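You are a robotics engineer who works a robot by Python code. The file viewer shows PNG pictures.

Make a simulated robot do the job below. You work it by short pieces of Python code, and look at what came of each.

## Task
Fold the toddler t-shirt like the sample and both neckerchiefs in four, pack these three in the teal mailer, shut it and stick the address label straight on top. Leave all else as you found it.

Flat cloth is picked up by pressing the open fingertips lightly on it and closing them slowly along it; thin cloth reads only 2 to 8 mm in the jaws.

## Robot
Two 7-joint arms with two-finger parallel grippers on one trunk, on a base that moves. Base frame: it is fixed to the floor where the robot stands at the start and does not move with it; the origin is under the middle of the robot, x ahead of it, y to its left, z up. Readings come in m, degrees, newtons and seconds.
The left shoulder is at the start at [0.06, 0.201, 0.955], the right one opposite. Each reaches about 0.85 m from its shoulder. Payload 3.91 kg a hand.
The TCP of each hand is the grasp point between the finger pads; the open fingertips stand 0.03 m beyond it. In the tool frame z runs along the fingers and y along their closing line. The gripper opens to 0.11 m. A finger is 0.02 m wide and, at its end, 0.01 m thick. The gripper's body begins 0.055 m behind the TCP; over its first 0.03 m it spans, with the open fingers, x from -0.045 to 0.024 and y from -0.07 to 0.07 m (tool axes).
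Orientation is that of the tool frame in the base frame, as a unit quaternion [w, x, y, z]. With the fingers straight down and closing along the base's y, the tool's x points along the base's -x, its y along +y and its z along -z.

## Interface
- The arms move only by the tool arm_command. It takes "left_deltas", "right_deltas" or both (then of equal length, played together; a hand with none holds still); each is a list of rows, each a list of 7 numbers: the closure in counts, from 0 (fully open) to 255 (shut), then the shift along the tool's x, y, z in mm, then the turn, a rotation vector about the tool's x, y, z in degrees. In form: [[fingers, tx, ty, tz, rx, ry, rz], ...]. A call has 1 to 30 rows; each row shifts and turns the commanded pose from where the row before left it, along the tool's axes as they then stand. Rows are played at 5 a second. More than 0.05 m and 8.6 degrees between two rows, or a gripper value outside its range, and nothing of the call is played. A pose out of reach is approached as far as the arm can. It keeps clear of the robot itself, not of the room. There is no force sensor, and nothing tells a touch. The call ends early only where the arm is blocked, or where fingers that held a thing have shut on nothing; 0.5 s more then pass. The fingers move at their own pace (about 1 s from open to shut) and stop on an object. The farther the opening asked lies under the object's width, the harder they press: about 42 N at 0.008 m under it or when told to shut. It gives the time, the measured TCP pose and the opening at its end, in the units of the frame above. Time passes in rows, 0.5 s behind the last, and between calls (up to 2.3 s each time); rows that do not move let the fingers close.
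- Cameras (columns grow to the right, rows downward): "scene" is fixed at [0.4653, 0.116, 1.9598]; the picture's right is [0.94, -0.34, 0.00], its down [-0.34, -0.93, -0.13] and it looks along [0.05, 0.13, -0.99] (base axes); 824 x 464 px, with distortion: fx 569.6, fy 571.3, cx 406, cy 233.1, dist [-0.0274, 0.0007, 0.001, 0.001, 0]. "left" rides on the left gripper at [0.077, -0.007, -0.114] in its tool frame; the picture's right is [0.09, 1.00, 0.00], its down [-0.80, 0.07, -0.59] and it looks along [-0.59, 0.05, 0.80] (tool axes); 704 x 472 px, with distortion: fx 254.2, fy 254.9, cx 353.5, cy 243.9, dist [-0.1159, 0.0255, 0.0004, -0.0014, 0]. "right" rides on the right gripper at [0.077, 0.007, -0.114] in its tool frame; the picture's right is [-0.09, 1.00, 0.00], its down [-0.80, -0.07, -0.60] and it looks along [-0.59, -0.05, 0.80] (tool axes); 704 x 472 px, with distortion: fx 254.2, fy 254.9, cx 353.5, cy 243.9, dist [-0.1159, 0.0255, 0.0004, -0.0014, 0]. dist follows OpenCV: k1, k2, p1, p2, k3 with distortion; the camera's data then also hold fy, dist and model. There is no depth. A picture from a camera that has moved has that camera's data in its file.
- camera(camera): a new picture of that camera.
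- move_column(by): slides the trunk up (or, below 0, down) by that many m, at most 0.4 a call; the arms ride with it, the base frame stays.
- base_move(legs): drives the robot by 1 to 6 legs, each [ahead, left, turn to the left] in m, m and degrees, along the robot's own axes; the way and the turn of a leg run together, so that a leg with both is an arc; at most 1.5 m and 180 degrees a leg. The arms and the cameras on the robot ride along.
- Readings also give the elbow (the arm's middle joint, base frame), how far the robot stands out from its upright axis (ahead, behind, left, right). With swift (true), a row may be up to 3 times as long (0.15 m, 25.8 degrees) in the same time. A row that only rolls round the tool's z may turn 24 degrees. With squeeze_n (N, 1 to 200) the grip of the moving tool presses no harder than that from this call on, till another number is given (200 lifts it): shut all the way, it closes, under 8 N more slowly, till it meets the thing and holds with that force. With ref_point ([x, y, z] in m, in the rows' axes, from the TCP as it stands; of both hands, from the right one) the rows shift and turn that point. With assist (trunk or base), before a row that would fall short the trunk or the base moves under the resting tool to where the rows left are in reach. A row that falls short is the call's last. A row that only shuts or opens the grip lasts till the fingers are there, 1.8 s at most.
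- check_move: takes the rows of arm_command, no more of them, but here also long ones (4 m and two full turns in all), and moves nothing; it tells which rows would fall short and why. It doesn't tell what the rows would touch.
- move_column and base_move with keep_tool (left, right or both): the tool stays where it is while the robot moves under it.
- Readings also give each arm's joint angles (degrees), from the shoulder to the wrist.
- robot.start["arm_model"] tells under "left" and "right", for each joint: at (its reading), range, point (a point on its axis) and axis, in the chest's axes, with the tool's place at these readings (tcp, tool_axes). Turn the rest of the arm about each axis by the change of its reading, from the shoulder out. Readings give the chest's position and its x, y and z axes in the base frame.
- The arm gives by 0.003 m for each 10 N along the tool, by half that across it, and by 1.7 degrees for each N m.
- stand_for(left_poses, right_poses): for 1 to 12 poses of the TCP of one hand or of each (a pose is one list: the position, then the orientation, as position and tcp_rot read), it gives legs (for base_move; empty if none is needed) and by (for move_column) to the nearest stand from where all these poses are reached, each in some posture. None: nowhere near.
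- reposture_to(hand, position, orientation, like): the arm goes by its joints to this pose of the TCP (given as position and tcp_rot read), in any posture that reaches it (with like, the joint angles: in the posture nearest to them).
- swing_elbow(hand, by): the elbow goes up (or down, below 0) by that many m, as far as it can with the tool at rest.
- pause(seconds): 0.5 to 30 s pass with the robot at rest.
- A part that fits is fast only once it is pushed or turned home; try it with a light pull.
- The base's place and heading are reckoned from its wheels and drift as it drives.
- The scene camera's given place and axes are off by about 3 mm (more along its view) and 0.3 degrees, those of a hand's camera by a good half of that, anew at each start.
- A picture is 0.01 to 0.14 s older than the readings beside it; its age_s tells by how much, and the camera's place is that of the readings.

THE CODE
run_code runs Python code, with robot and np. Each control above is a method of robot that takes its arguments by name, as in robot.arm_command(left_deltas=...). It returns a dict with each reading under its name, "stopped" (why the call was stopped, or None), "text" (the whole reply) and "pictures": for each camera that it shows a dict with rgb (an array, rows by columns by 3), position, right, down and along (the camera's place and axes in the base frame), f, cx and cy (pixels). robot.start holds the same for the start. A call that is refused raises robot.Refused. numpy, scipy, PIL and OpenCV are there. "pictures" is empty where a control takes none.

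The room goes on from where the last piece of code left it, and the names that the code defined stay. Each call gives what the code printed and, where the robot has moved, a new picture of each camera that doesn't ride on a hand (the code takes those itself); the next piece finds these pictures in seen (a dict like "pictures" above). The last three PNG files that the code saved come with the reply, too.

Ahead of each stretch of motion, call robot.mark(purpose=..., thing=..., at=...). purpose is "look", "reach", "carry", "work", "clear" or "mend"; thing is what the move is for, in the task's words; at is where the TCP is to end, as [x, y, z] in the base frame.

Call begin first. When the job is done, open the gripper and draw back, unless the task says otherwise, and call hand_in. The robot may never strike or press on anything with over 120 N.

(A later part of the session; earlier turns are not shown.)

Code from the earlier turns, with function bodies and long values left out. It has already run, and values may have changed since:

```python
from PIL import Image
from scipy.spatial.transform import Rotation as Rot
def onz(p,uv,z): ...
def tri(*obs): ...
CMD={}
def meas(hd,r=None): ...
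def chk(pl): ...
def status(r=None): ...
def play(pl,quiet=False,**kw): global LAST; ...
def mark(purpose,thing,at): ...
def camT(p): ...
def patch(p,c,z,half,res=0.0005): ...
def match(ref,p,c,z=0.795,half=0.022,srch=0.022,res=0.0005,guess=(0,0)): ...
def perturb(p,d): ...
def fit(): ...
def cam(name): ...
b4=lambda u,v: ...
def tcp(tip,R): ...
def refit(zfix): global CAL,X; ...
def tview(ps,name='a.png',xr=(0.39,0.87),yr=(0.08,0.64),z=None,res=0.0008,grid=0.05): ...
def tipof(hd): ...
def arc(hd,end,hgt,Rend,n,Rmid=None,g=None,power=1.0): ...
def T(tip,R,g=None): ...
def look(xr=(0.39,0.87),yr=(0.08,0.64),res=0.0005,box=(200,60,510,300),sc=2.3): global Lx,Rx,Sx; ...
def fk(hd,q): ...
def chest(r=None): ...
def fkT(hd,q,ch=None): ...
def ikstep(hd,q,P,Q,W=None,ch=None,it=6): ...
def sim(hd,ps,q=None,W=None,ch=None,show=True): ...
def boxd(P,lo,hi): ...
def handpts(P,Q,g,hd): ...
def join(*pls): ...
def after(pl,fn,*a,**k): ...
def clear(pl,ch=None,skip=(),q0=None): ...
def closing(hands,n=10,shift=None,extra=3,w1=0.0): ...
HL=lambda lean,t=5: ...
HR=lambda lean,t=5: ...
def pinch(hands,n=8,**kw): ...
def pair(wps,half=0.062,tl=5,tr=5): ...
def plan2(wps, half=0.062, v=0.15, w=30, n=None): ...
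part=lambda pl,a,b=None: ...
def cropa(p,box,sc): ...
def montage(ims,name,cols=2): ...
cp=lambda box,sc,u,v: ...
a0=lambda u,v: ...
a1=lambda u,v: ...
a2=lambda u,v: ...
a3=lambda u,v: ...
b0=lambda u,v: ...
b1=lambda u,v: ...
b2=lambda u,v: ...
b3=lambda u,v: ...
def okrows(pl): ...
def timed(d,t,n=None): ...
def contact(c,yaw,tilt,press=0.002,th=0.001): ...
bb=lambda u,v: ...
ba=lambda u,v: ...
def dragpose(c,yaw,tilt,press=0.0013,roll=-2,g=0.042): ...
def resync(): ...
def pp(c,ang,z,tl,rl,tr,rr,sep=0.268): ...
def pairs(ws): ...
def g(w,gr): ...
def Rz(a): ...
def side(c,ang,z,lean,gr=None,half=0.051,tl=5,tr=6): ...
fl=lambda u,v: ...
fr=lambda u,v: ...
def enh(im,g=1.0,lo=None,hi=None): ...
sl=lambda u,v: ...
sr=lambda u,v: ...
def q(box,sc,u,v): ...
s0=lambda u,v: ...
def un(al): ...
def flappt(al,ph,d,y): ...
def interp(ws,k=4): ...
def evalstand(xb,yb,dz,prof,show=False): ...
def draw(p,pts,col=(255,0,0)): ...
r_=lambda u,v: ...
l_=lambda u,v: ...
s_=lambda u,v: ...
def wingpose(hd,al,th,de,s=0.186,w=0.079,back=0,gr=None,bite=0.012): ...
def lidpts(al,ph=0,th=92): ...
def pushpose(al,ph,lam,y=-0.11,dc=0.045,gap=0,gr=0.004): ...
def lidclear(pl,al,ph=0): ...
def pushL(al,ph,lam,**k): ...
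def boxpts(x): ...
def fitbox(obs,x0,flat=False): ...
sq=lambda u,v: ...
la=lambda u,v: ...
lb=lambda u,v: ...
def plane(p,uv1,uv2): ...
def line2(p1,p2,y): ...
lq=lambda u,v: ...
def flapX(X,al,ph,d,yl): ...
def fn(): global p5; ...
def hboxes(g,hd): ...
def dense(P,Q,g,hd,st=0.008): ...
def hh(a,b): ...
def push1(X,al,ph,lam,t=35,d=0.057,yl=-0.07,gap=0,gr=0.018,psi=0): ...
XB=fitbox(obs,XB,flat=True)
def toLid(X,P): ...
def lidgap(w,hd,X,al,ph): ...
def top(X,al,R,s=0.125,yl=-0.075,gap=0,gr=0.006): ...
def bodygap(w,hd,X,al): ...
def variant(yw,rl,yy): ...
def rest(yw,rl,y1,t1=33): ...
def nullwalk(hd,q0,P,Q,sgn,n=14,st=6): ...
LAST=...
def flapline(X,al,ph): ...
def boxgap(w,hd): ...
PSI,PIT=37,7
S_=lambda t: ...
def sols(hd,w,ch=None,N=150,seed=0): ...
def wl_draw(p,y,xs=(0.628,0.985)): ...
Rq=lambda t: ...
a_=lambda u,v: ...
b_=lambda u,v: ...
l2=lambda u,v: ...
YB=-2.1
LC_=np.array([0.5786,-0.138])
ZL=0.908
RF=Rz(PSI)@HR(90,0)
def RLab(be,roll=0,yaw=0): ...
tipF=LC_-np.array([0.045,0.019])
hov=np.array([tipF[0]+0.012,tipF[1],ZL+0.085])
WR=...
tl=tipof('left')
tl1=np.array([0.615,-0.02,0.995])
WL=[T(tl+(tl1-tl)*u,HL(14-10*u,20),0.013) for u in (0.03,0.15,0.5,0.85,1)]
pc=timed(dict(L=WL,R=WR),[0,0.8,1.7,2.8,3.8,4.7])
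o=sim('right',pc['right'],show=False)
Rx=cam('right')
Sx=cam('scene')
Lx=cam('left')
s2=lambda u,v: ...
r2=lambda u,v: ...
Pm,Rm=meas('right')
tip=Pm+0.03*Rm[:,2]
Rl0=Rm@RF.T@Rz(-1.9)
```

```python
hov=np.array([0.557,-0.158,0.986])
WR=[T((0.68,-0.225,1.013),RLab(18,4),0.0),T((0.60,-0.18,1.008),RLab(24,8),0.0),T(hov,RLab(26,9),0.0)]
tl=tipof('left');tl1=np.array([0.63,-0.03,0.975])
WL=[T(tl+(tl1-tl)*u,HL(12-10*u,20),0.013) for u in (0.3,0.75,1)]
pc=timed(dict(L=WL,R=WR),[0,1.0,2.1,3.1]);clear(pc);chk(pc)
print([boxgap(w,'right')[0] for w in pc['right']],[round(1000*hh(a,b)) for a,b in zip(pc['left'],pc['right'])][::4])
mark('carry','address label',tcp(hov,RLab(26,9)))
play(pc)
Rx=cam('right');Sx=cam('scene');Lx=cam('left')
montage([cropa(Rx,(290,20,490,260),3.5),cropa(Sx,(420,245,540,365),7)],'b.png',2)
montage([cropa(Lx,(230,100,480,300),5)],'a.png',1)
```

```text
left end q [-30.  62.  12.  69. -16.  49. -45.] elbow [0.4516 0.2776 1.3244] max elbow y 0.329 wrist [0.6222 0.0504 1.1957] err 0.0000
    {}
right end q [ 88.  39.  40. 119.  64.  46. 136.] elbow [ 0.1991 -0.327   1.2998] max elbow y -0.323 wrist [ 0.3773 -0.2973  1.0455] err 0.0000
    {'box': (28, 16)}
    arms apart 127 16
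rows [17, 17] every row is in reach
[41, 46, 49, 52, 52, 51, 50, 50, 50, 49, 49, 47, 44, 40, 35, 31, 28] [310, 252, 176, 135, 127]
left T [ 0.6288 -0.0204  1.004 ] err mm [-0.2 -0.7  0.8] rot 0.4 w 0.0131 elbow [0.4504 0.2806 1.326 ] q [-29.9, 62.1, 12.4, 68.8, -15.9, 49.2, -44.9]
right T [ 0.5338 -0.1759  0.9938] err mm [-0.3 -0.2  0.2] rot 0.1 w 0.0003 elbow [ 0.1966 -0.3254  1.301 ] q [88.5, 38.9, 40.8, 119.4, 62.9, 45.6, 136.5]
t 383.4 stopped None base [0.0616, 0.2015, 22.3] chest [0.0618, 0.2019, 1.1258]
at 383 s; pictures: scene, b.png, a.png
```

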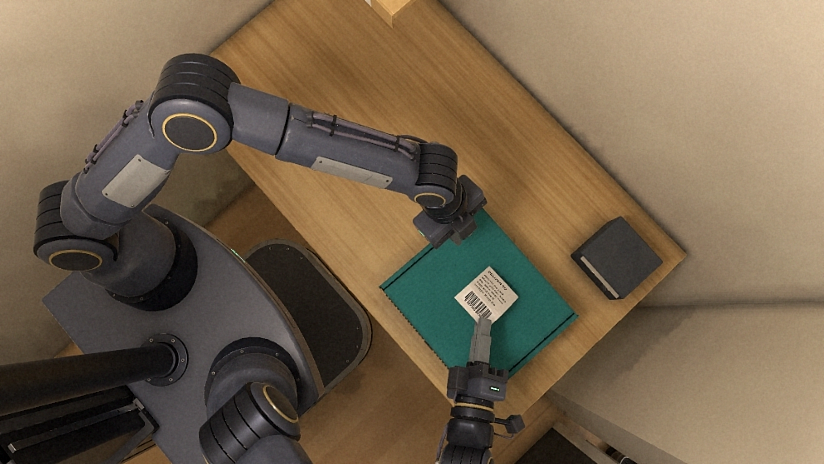

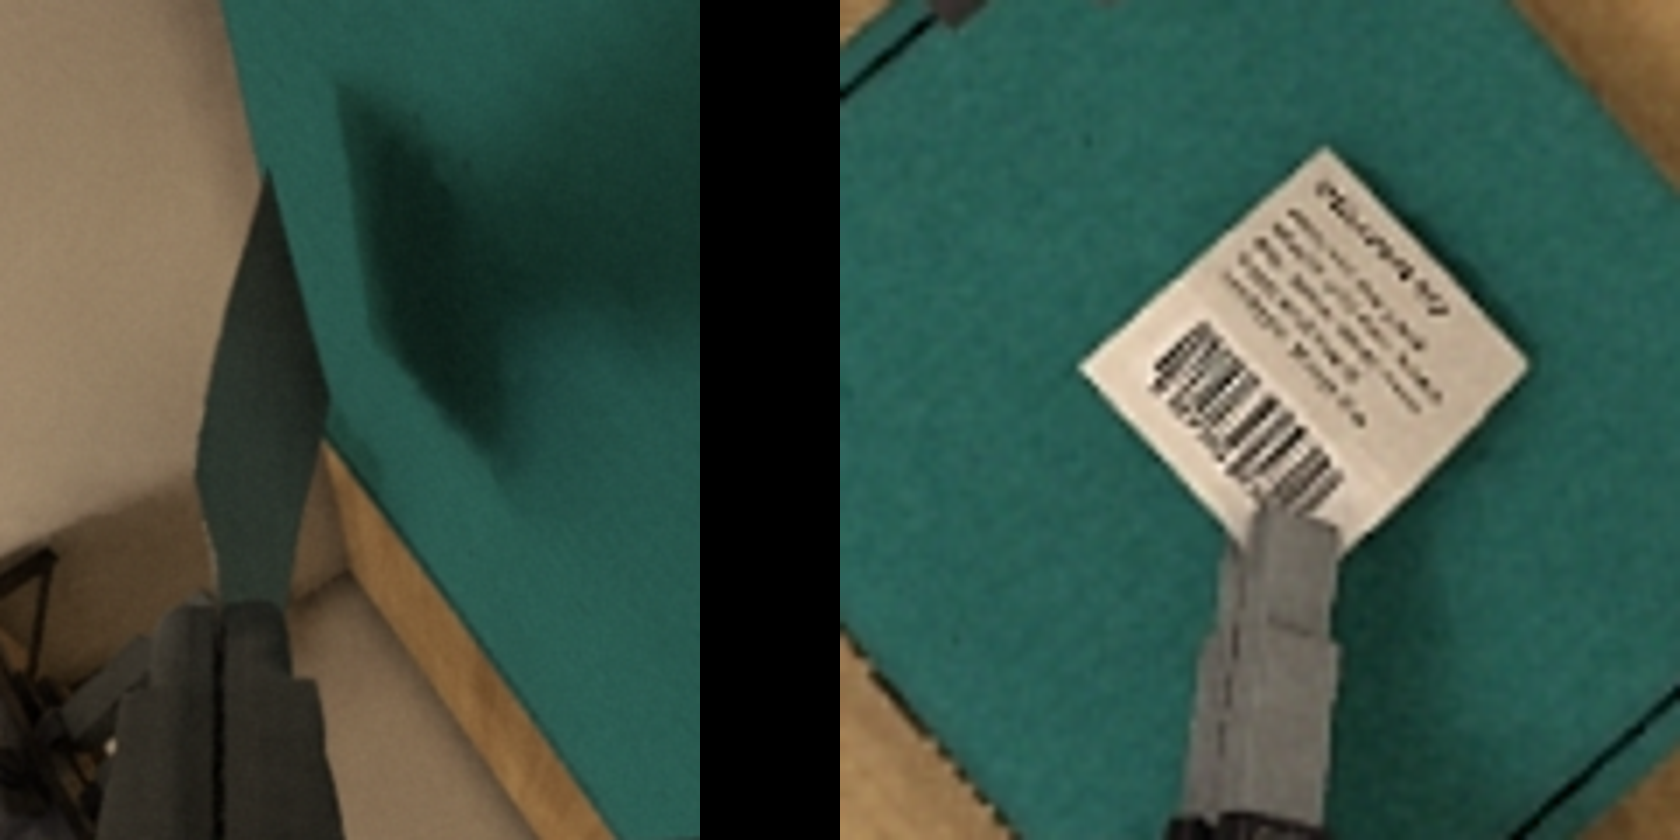

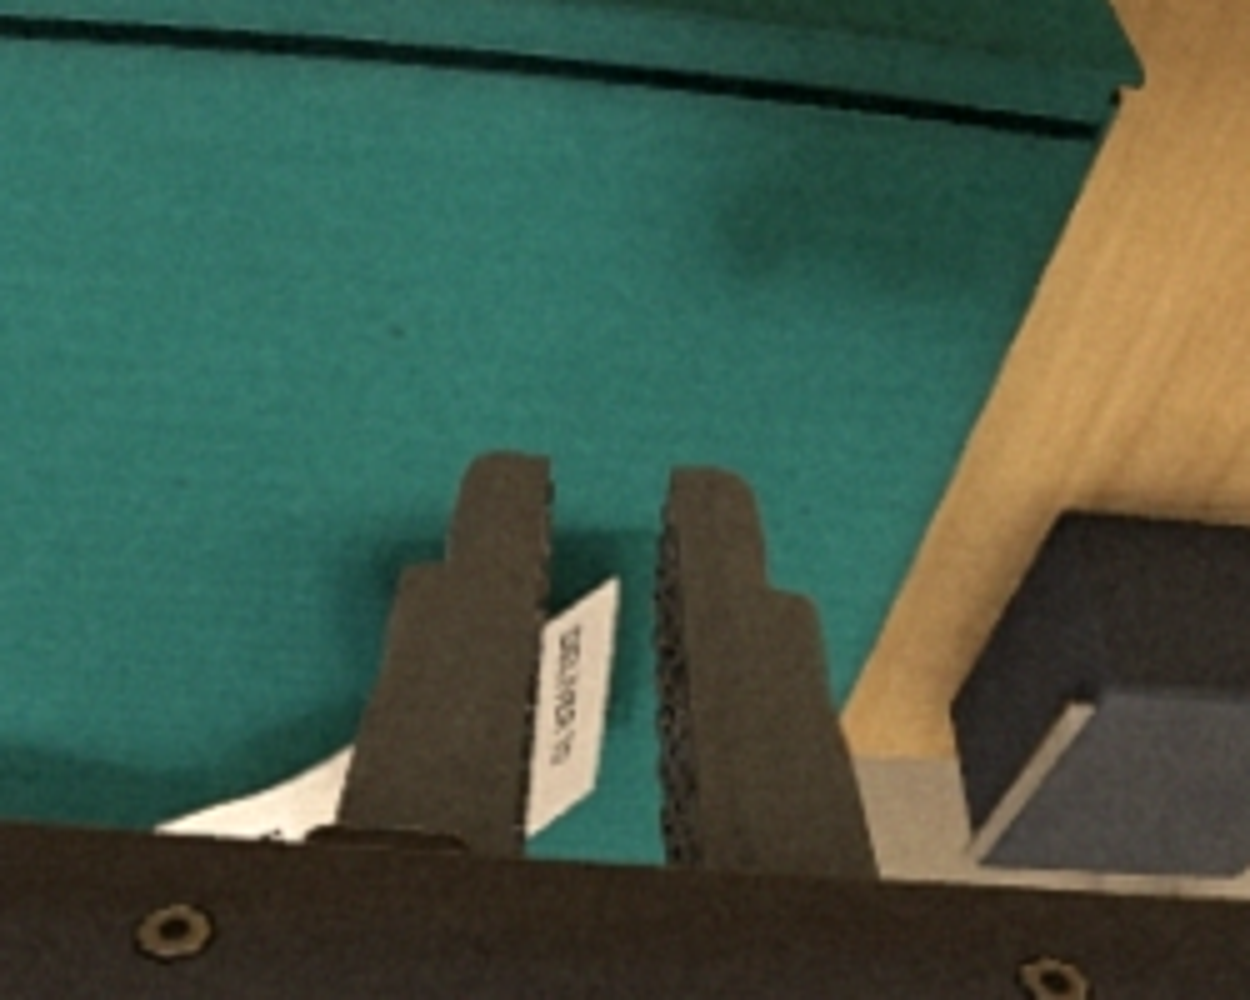

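```python
s2=lambda u,v:(Sx,q((420,245),7,u-840,v));r2=lambda u,v:(Rx,q((290,20),3.5,u,v));l2=lambda u,v:(Lx,q((230,100),5,u,v))
A,e=tri(s2(1326,146),r2(331,400),l2(618,575));print(np.round(A,4),np.round(e,4))
B,e=tri(s2(1533,366),r2(269,167),l2(594,790));print(np.round(B,4),np.round(e,4))
d_=A-B;print('yaw',-np.degrees(np.arctan2(d_[0],d_[1])),'roll',np.degrees(np.arctan2(d_[2],d_[1])),'mid',(A+B)/2)
for nm,x in (('scene+right',(tri(s2(1326,146),r2(331,400))[0],tri(s2(1533,366),r2(269,167))[0])),('scene+left',(tri(s2(1326,146),l2(618,575))[0],tri(s2(1533,366),l2(594,790))[0]))):
    d_=x[0]-x[1];print(nm,np.round(x[0],4),np.round(x[1],4),'yaw %.1f roll %.1f'%(-np.degrees(np.arctan2(d_[0],d_[1])),np.degrees(np.arctan2(d_[2],d_[1]))))
for be,ro,h_ in ((30,7,0.035),(34,6,0.03),(36,5,0.026)):
    print(be,ro,h_,boxgap(T((0.541,-0.157,ZL+h_),RLab(be,ro),0.0),'right')[0],boxgap(T((0.541,-0.157,ZL+h_),RLab(be,ro),0.012),'right')[0])
```

```text
[ 0.636  -0.1028  0.9229] [0.0005 0.0006 0.0009]
[ 0.6354 -0.1799  0.9265] [0.0006 0.0005 0.0002]
yaw -0.48507082003934987 roll -2.6785500362824144 mid [ 0.6357 -0.1413  0.9247]
scene+right [ 0.6362 -0.1031  0.9235] [ 0.6356 -0.1798  0.9264] yaw -0.5 roll -2.2
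scene+left [ 0.636  -0.1032  0.9219] [ 0.6356 -0.1801  0.9265] yaw -0.3 roll -3.4
30 7 0.035 0 0
34 6 0.03 0 0
36 5 0.026 0 0
at 383 s; pictures: none, as the robot has not moved
```

```python
def minh(be,ro,gr=0.0):
    w=T((0.541,-0.157,ZL+0.2),RLab(be,ro),gr);D=dense(*w,'right',0.004);Rb=Rz(YB);P=(D-XB[:3])@Rb
    m=(P[:,0]>-0.25)&(P[:,0]<0.01)&(np.abs(P[:,1])<0.147)
    return round(1000*(ZL+0.2-D[m][:,2].min()))
for be in (26,32,38,44,50): print(be,[(ro,minh(be,ro),minh(be,ro,0.012)) for ro in (9,4,0,-5,-10)])
for be,ro,h_ in ((38,2,0.038),(42,0,0.03)):
    w=T((0.541,-0.157,ZL+h_),RLab(be,ro),0);qq,e=ikstep('right',LAST['right_joint angles'],w[0],w[1],it=20);print(np.round(qq),np.round(fkT('right',qq)[2][[3,5]],3))
```

```text
26 [(9, 49, 49), (4, 44, 44), (0, 40, 40), (-5, 34, 34), (-10, 28, 28)]
32 [(9, 41, 41), (4, 36, 36), (0, 32, 32), (-5, 26, 26), (-10, 20, 20)]
38 [(9, 32, 32), (4, 27, 27), (0, 23, 23), (-5, 18, 18), (-10, 13, 15)]
44 [(9, 22, 22), (4, 18, 18), (0, 15, 16), (-5, 11, 15), (-10, 10, 15)]
50 [(9, 12, 16), (4, 12, 15), (0, 11, 15), (-5, 11, 15), (-10, 10, 14)]
[ 81.  35.  34. 118.  54.  40. 148.] [[ 0.222 -0.314  1.318]
 [ 0.388 -0.299  1.055]]
[ 77.  34.  31. 117.  50.  39. 154.] [[ 0.234 -0.308  1.325]
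 [ 0.4   -0.3    1.06 ]]
at 383 s; pictures: none, as the robot has not moved
```

```python
resync()
WR=[T((0.5572,-0.1555,0.9695),RLab(26.5,11,-1),0.0),T((0.5465,-0.1545,0.9545),RLab(33,6,-1),0.0),T((0.540,-0.1525,0.936),RLab(41,0,-0.8),0.0)]
pl=timed(dict(R=WR),[0,1.0,2.0,3.0]);clear(pl);chk(pl);print([boxgap(w,'right')[0] for w in pl['right']])
mark('carry','address label',WR[-1][0])
play(pl)
Rx=cam('right');Sx=cam('scene');Lx=cam('left')
tview([Sx],'b.png',(0.48,0.68),(-0.24,-0.04),ZL+0.002,0.00022,0.05)
montage([cropa(Rx,(290,20,490,260),3.5),cropa(Lx,(230,100,480,300),4.2)],'a.png',2)
```

```text
right end q [ 78.  35.  31. 119.  53.  38. 150.] elbow [ 0.2321 -0.3107  1.3217] max elbow y -0.311 wrist [ 0.3947 -0.2929  1.056 ] err 0.0000
    {'box': (8, 15)}
    arms apart 123 5
rows [16] every row is in reach
[27, 23, 19, 16, 12, 11, 10, 10, 10, 10, 10, 10, 10, 9, 9, 9]
left T [ 0.6289 -0.0202  1.0039] err mm [ 0.1  0.2 -0.1] rot 0.4 w 0.0131 elbow [0.4504 0.2806 1.326 ] q [-29.9, 62.1, 12.4, 68.8, -15.9, 49.1, -44.8]
right T [ 0.5221 -0.1696  0.9512] err mm [ 0.7  0.8 -0.1] rot 0.0 w 0.0003 elbow [ 0.2307 -0.308   1.323 ] q [78.0, 34.6, 31.7, 118.7, 52.6, 37.7, 150.4]
t 386.9 stopped None base [0.0616, 0.2015, 22.3] chest [0.0619, 0.2021, 1.1257]
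at 387 s; pictures: scene, b.png
```

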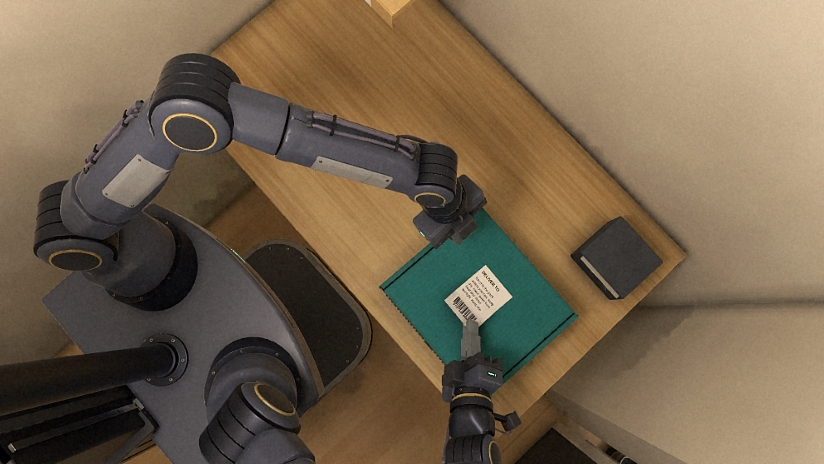

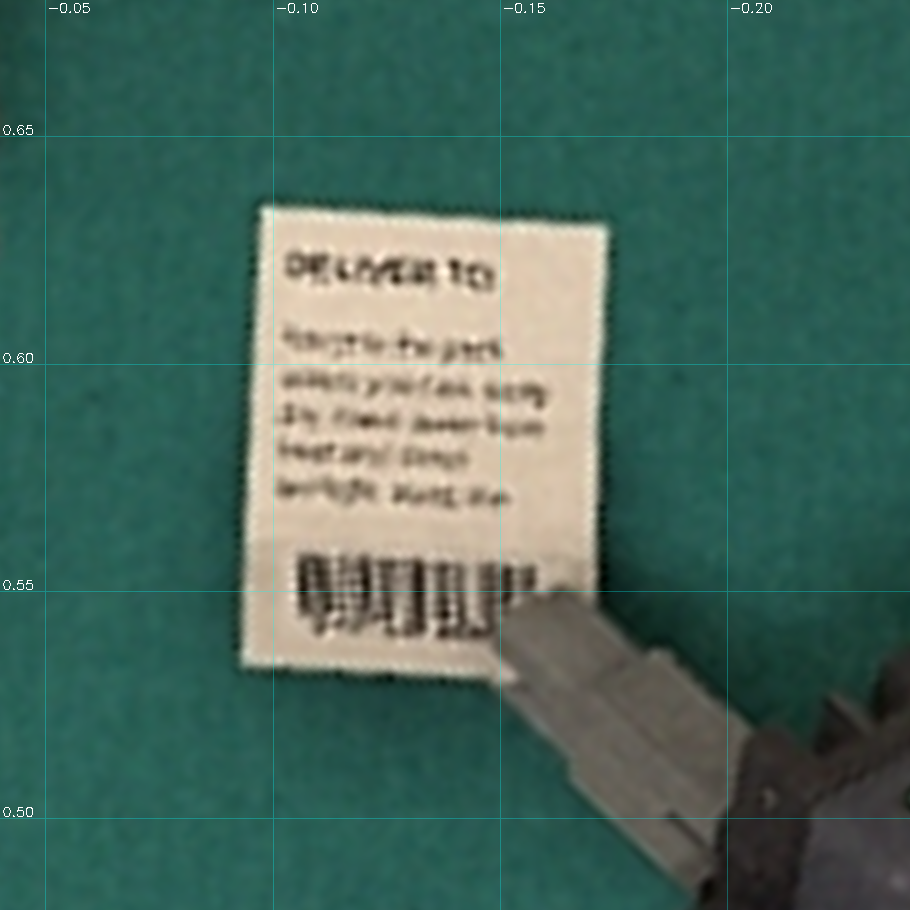

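```python
Image.fromarray(cropa(Rx,(290,20,490,260),4)).save('a.png')
Image.fromarray(cropa(Lx,(230,100,480,300),5)).save('c.png')
tview([Lx,Rx],'d.png',(0.52,0.66),(-0.2,-0.07),ZL+0.0005,0.0002,0.05)
```

```text
at 387 s; pictures: a.png, c.png, d.png
```

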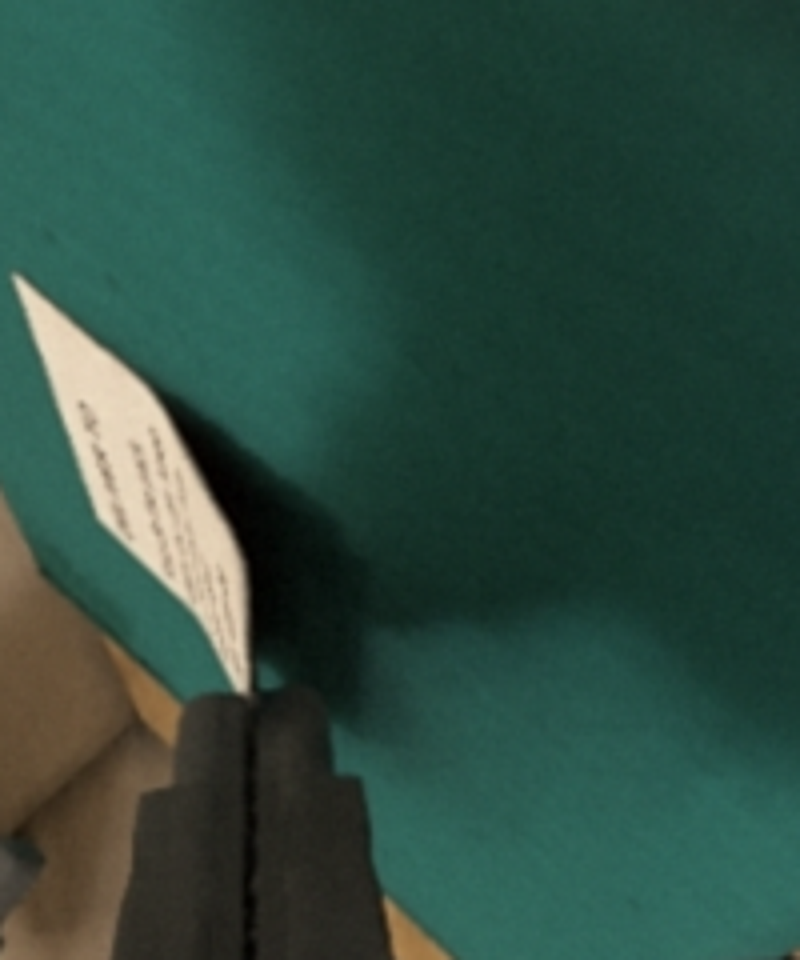

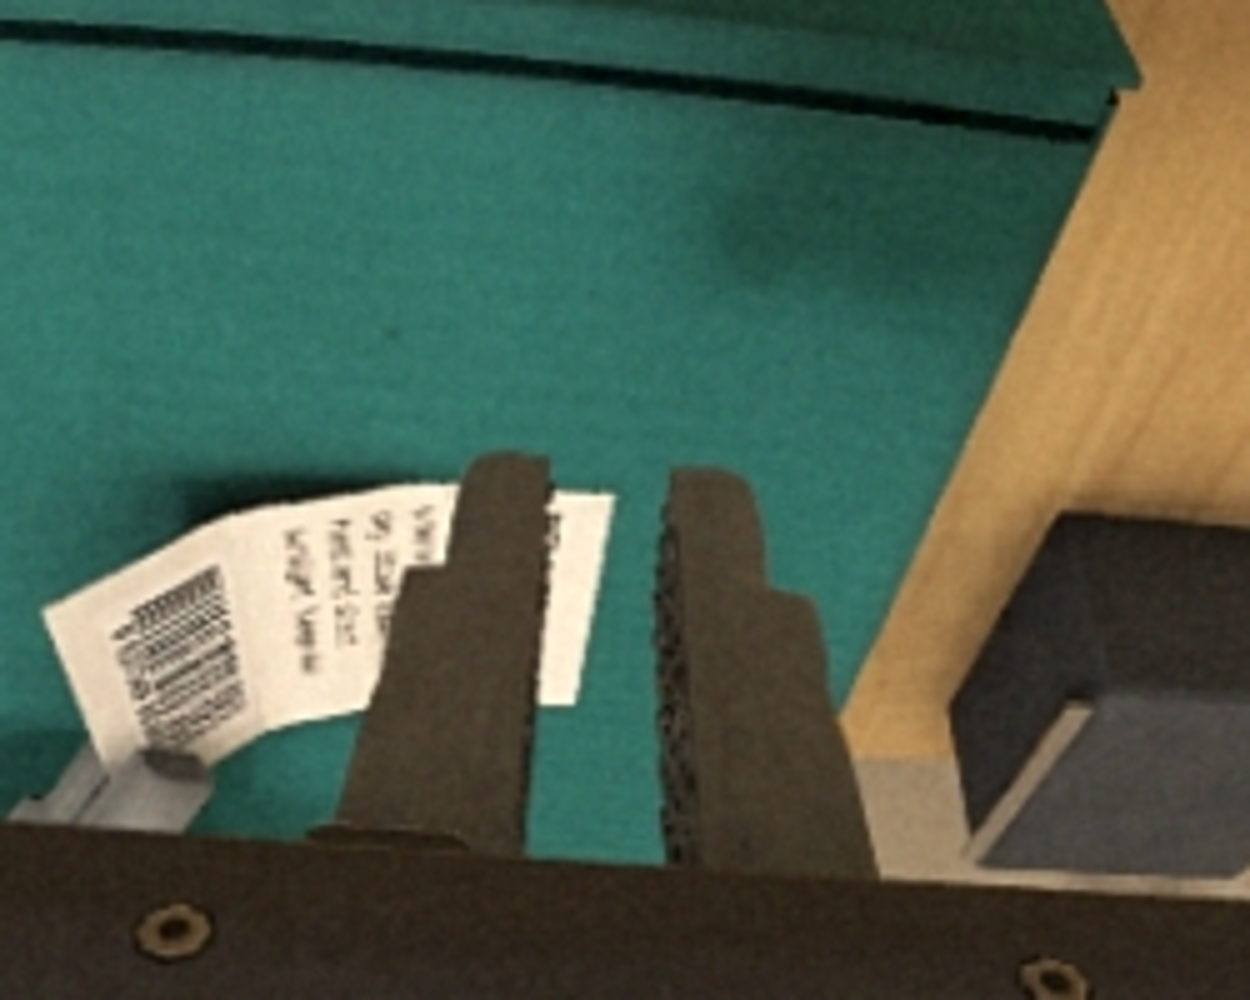

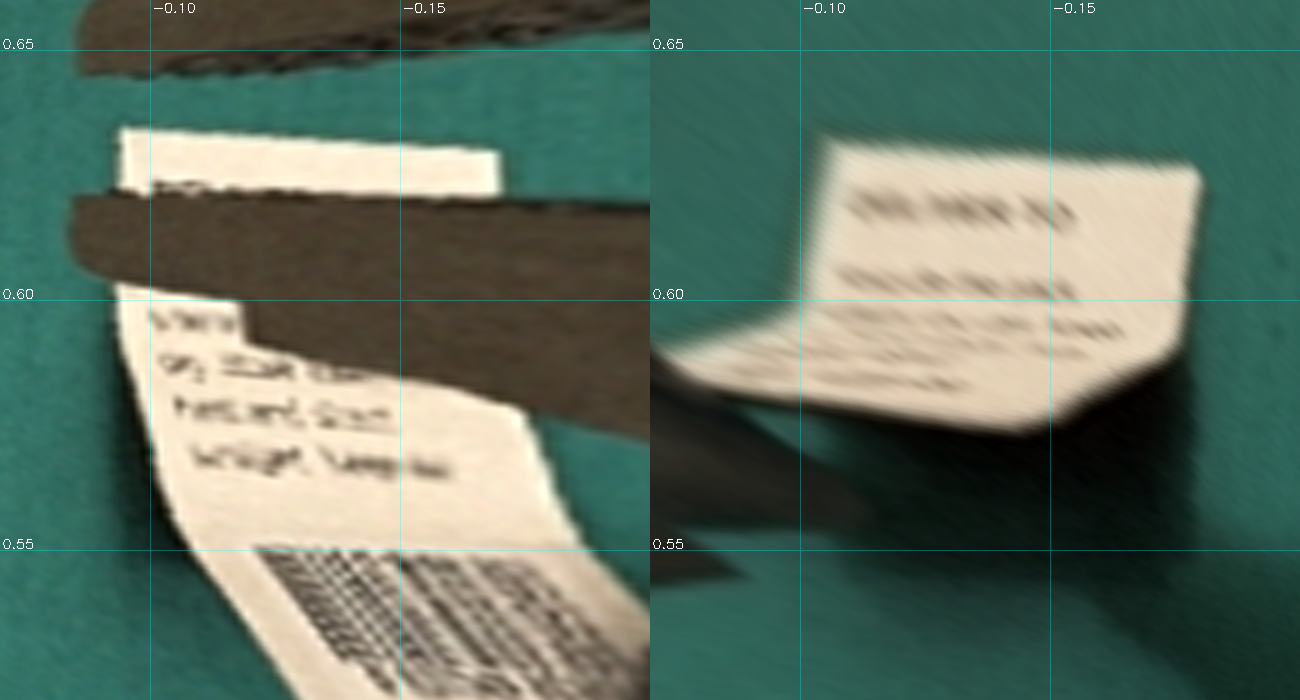

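```python
status()
import inspect
ps=cam('scene'); pl_=cam('left'); pr_=cam('right')
from PIL import Image
Image.fromarray(ps['rgb']).resize((1648,928),Image.LANCZOS).save('s.png')
Image.fromarray(pl_['rgb']).resize((1408,944),Image.LANCZOS).save('l.png')
Image.fromarray(pr_['rgb']).resize((1408,944),Image.LANCZOS).save('r.png')
```

```text
left T [ 0.6289 -0.0202  1.0039] err mm [ 0.1  0.2 -0.1] rot 0.4 w 0.0131 elbow [0.4504 0.2806 1.326 ] q [-29.9, 62.1, 12.4, 68.8, -15.9, 49.1, -44.8]
right T [ 0.5221 -0.1696  0.9512] err mm [ 0.7  0.8 -0.1] rot 0.0 w 0.0003 elbow [ 0.2307 -0.308   1.323 ] q [78.0, 34.6, 31.7, 118.7, 52.6, 37.7, 150.4]
t 386.9 stopped None base [0.0616, 0.2015, 22.3] chest [0.0619, 0.2021, 1.1257]
at 387 s; pictures: s.png, l.png, r.png
```

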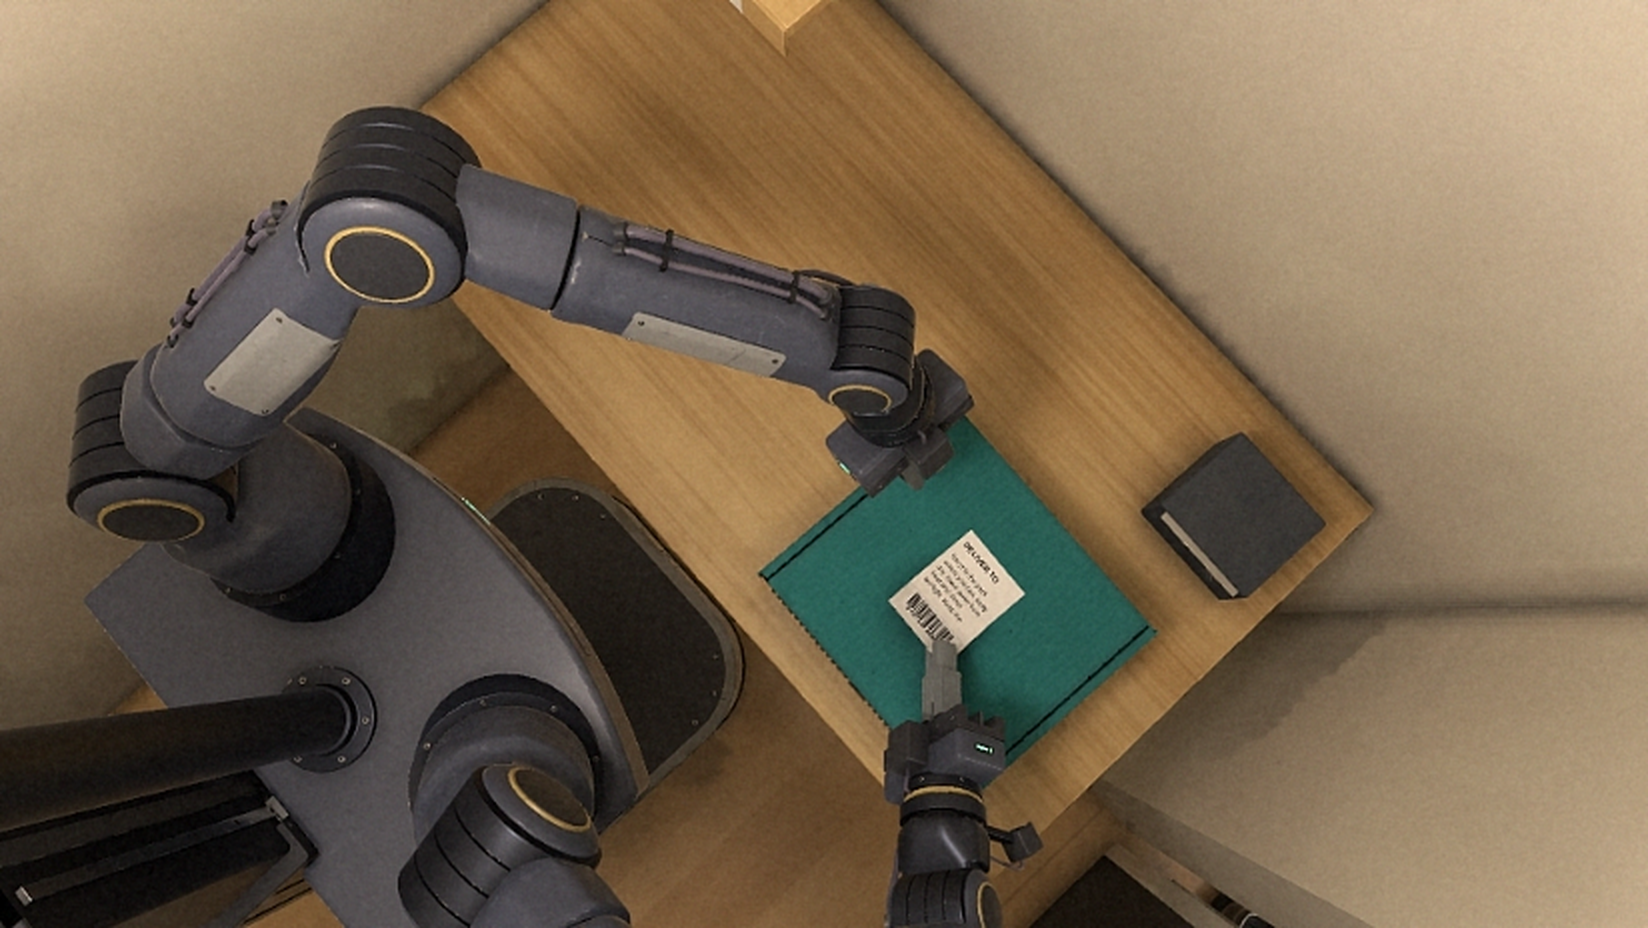

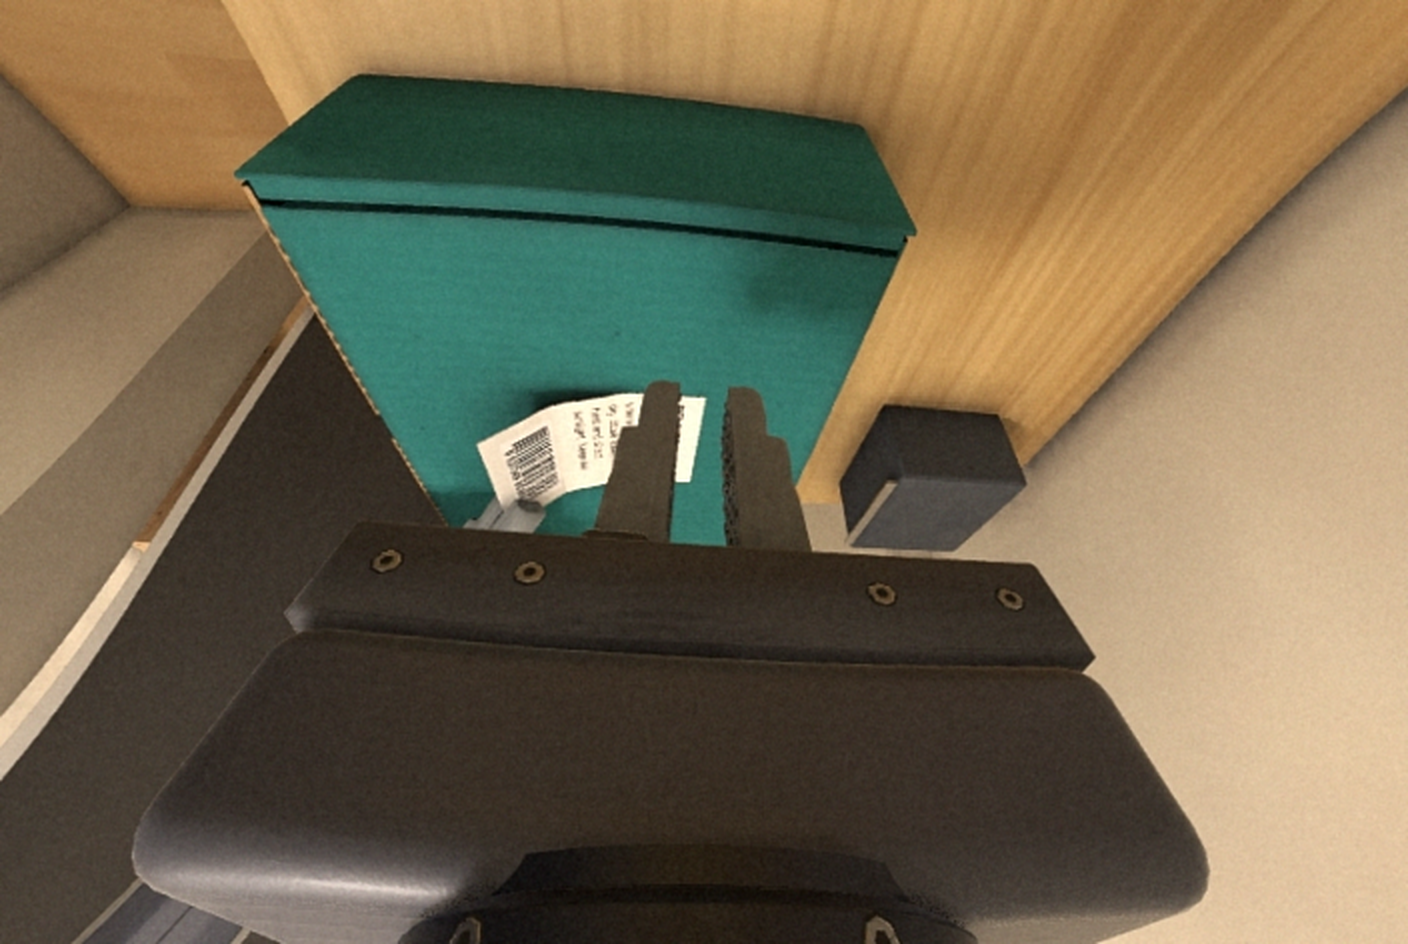

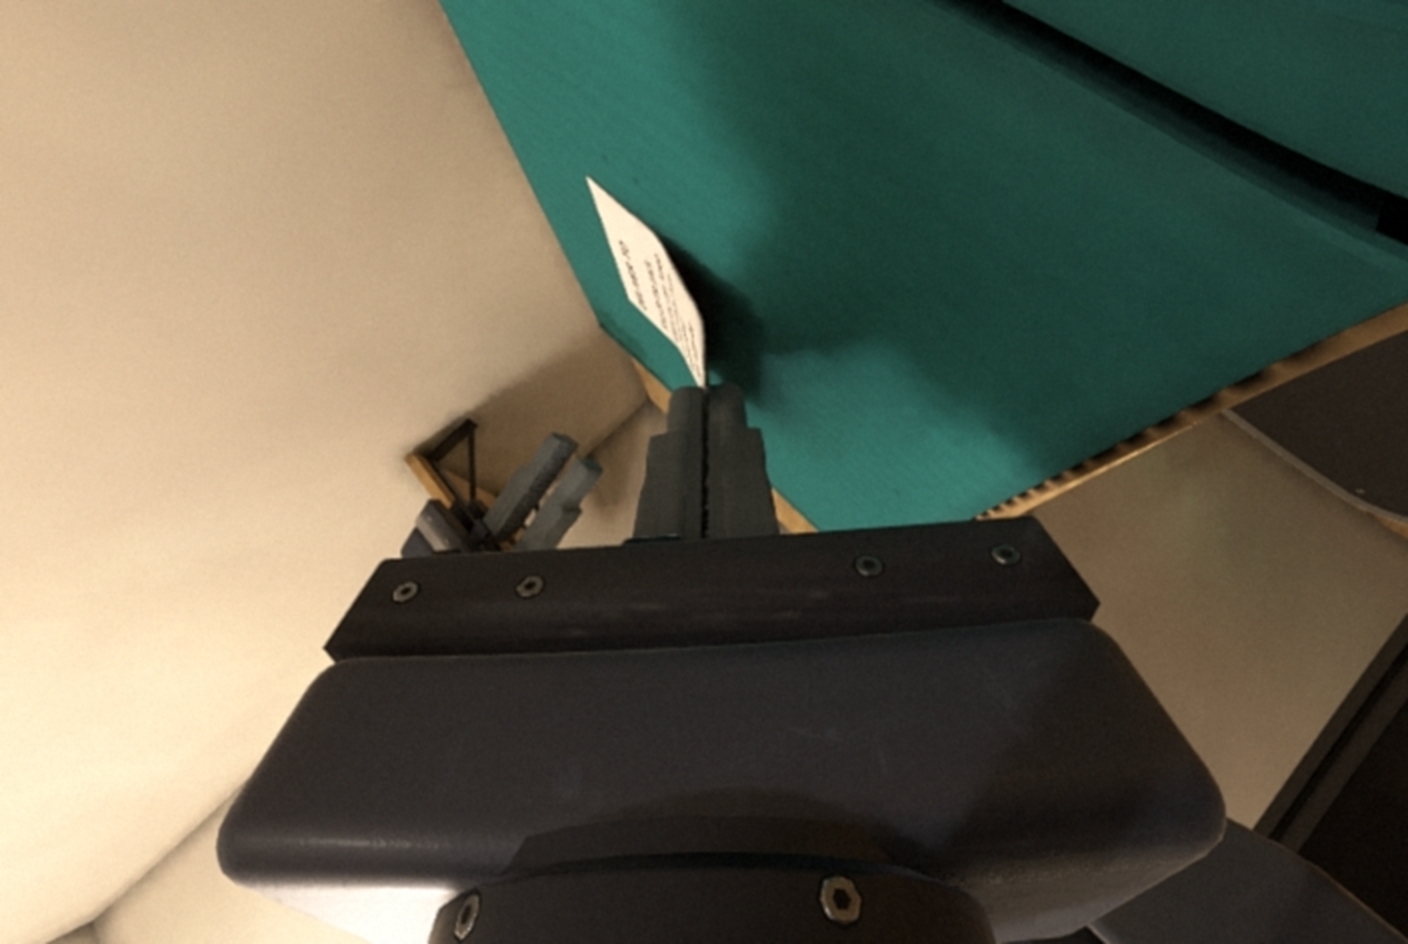

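```python
def onlid(x,y,z,R,gr):
    C=np.array([[a,sg*(gr/2+b),c] for sg in(-1,1) for a in(-.009,.009) for b,c in((0,.03),(.007,.03),(.01,.027),(.015,.014))])@R.T
    lo=C[:,2].min();m=C[C[:,2]<lo+0.0012].mean(0)
    return (np.array([x-m[0],y-m[1],z-lo]),R,gr)
print(XB,ZL,CMD['left'][2],CMD['right'][2])
print(top(XB,0,HL(0,22),s=0.09,yl=0,gap=0,gr=0.006)[0], )
for t in (20,25,30):
    R=HL(0,t)
    w0=onlid(0.615,-0.128,0.935,R,0.008);w1=onlid(0.614,-0.135,0.9055,R,0.008)
    print(t,w1[0].round(4),hh(w1,tuple(CMD['right'])),boxgap(w1,'left'))
    pl=timed(dict(L=[w0,w1]),[0,1.4,2.4]);clear(pl)
```

```text
[ 0.6991 -0.1425  0.9064  0.0367 -0.0485 -2.4465  0.      6.2275] 0.908 0.013 0.0
[ 0.6092 -0.1281  0.939 ]
20 [ 0.614  -0.1332  0.9368] 0.03887317486466701 (0, 166, 105, 347)
left end q [-39.  83.  12.  45. -15.  53. -40.] elbow [0.4528 0.1806 1.239 ] max elbow y 0.267 wrist [ 0.6139 -0.0631  1.1294] err 0.0000
    {'box': (0, 11)}
    arms apart 42 12
25 [ 0.614  -0.1305  0.9365] 0.04282702808754311 (0, 167, 105, 353)
left end q [-36.  80.  14.  51. -14.  47. -42.] elbow [0.4618 0.1988 1.2461] max elbow y 0.269 wrist [ 0.6139 -0.0438  1.1223] err 0.0000
    {'box': (0, 11)}
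    arms apart 44 12
30 [ 0.614  -0.1278  0.936 ] 0.04543509258490375 (0, 168, 104, 354)
left end q [-33.  79.  17.  56. -13.  40. -45.] elbow [0.4713 0.2172 1.2484] max elbow y 0.270 wrist [ 0.6139 -0.0253  1.1135] err 0.0000
    {'box': (0, 11)}
    arms apart 47 12
at 387 s; pictures: none, as the robot has not moved
```

```python
RP=HL(0,25)
w0=onlid(0.615,-0.130,0.935,RP,0.008);w05=onlid(0.614,-0.135,0.914,RP,0.008);w1=onlid(0.614,-0.135,0.9050,RP,0.008)
mark('work','address label: press its far end onto the mailer',w1[0])
pl=timed(dict(L=[w0,w05,w1]),[0,1.2,1.8,2.5]);play(pl)
ps=cam('scene'); pl_=cam('left'); pr_=cam('right')
montage([cropa(ps,(360,180,600,400),4),cropa(pl_,(200,100,500,300),3.2),cropa(pr_,(200,40,500,300),3.2)],'a.png',2)
```

```text
left T [ 0.6135 -0.1306  0.938 ] err mm [-0.5 -0.1  2. ] rot 0.4 w 0.0083 elbow [0.4601 0.2011 1.248 ] q [-36.2, 80.2, 14.4, 51.1, -14.2, 46.8, -42.3]
right T [ 0.5221 -0.1697  0.9514] err mm [0.6 0.7 0.1] rot 0.2 w 0.0003 elbow [ 0.2307 -0.308   1.323 ] q [78.0, 34.6, 31.8, 118.7, 52.7, 37.6, 150.3]
t 389.8 stopped None base [0.0616, 0.2015, 22.3] chest [0.0616, 0.2018, 1.1258]
at 390 s; pictures: scene, a.png
```

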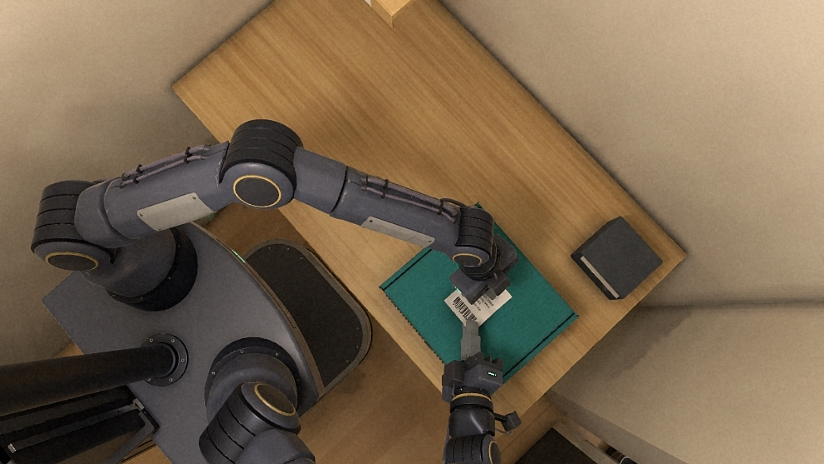

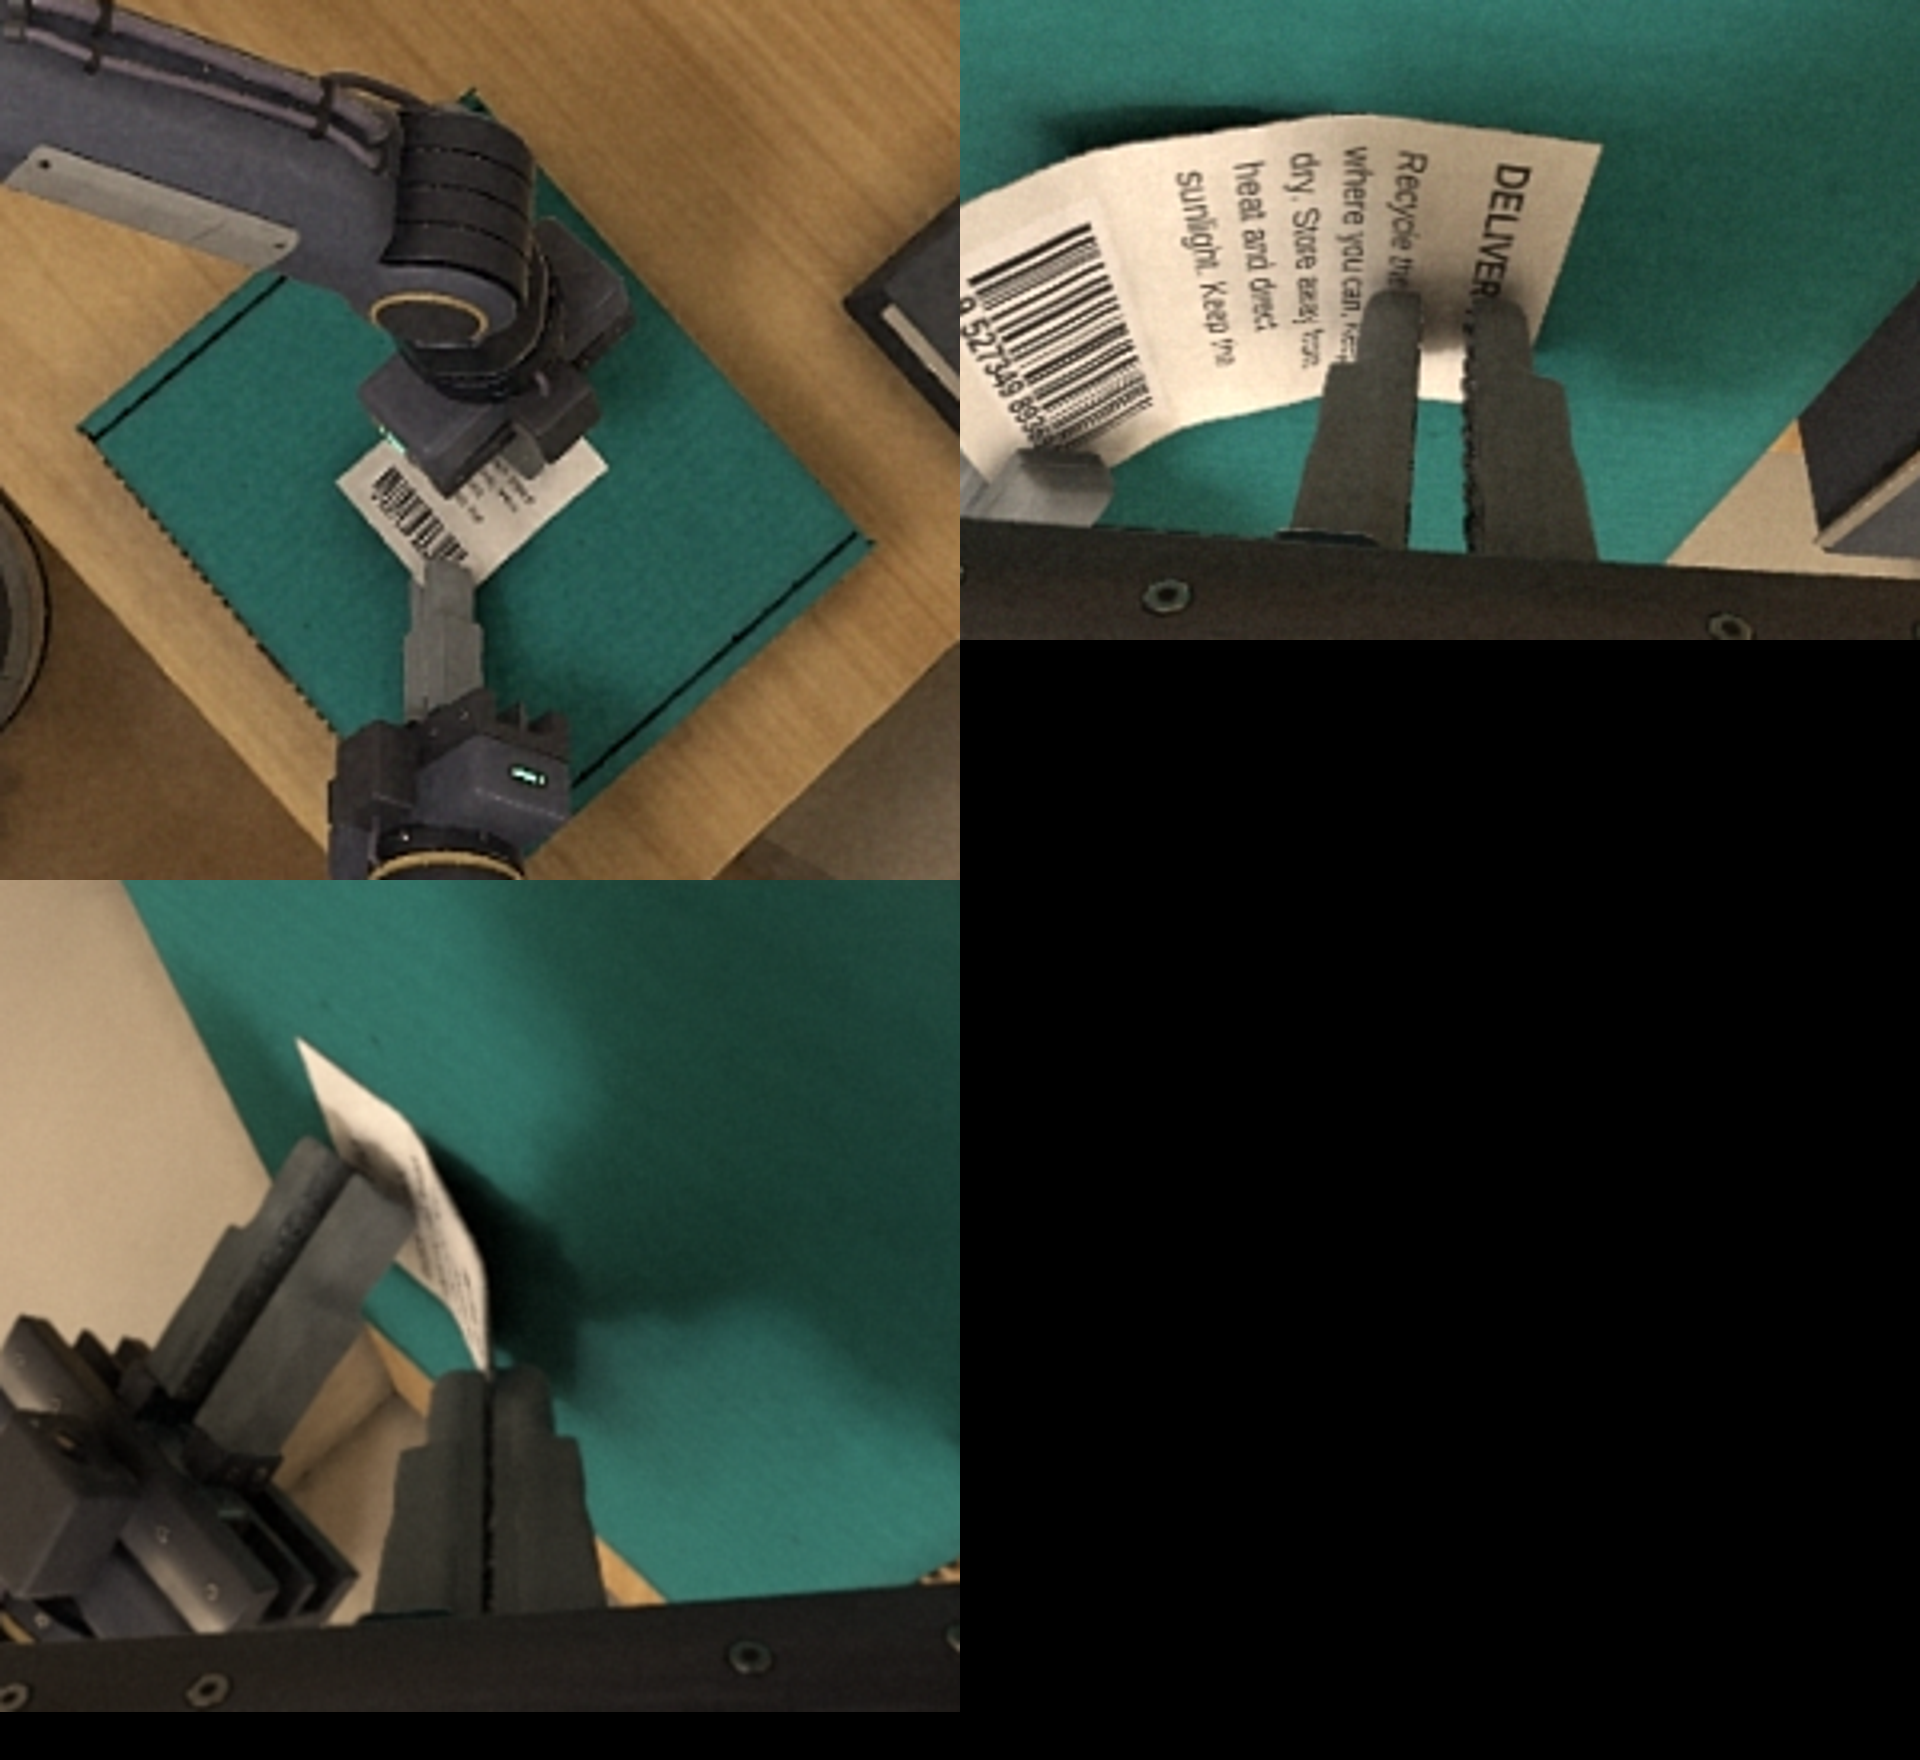

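```python
Rr=CMD['right'][1];tp=tipof('right');ax=Rr[:,2];print(ax,tp)
r0=T(tp,Rr,0.010);r1=T(tp-ax*0.035+np.array([0,0,-0.003]),Rr,0.012);r2=T(tp-ax*0.11+np.array([0,-0.01,0.005]),Rr,0.03)
for r in (r0,r1,r2): print(boxgap(r,'right'),hh(onlid(0.537,-0.132,0.905,RP,0.008),r))
plR=timed(dict(R=[r1,r2]),[0,0.9,1.8]);clear(plR)
for x in (0.575,0.537):
    print(x);clear(timed(dict(L=[onlid(x,-0.132,0.905,RP,0.008)]),[0,1.0]))
```

```text
[ 0.6184  0.5974 -0.5106] [ 0.54   -0.1525  0.936 ]
(9, 243, 117, 222) 0.0020872956833348426
(26, 264, 131, 221) 0.02850369972841059
(66, 321, 174, 220) 0.08187021201802087
right end q [ 89.  21.  27. 114.  44.  61. 157.] elbow [ 0.1942 -0.2622  1.3788] max elbow y -0.262 wrist [ 0.3267 -0.3686  1.1172] err 0.0000
    {'box': (8, 0)}
    arms apart 44 1
0.575
left end q [-38.  76.  13.  62. -14.  40. -38.] elbow [0.451  0.2028 1.2721] max elbow y 0.203 wrist [ 0.5749 -0.0408  1.1218] err 0.0000
    {'box': (0, 0)}
    arms apart 17 5
0.537
left end q [-41.  73.  12.  70. -14.  35. -34.] elbow [0.4371 0.2006 1.2923] max elbow y 0.202 wrist [ 0.5369 -0.0408  1.1218] err 0.0000
    {'box': (0, 0)}
    arms apart 7 3
at 390 s; pictures: none, as the robot has not moved
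```

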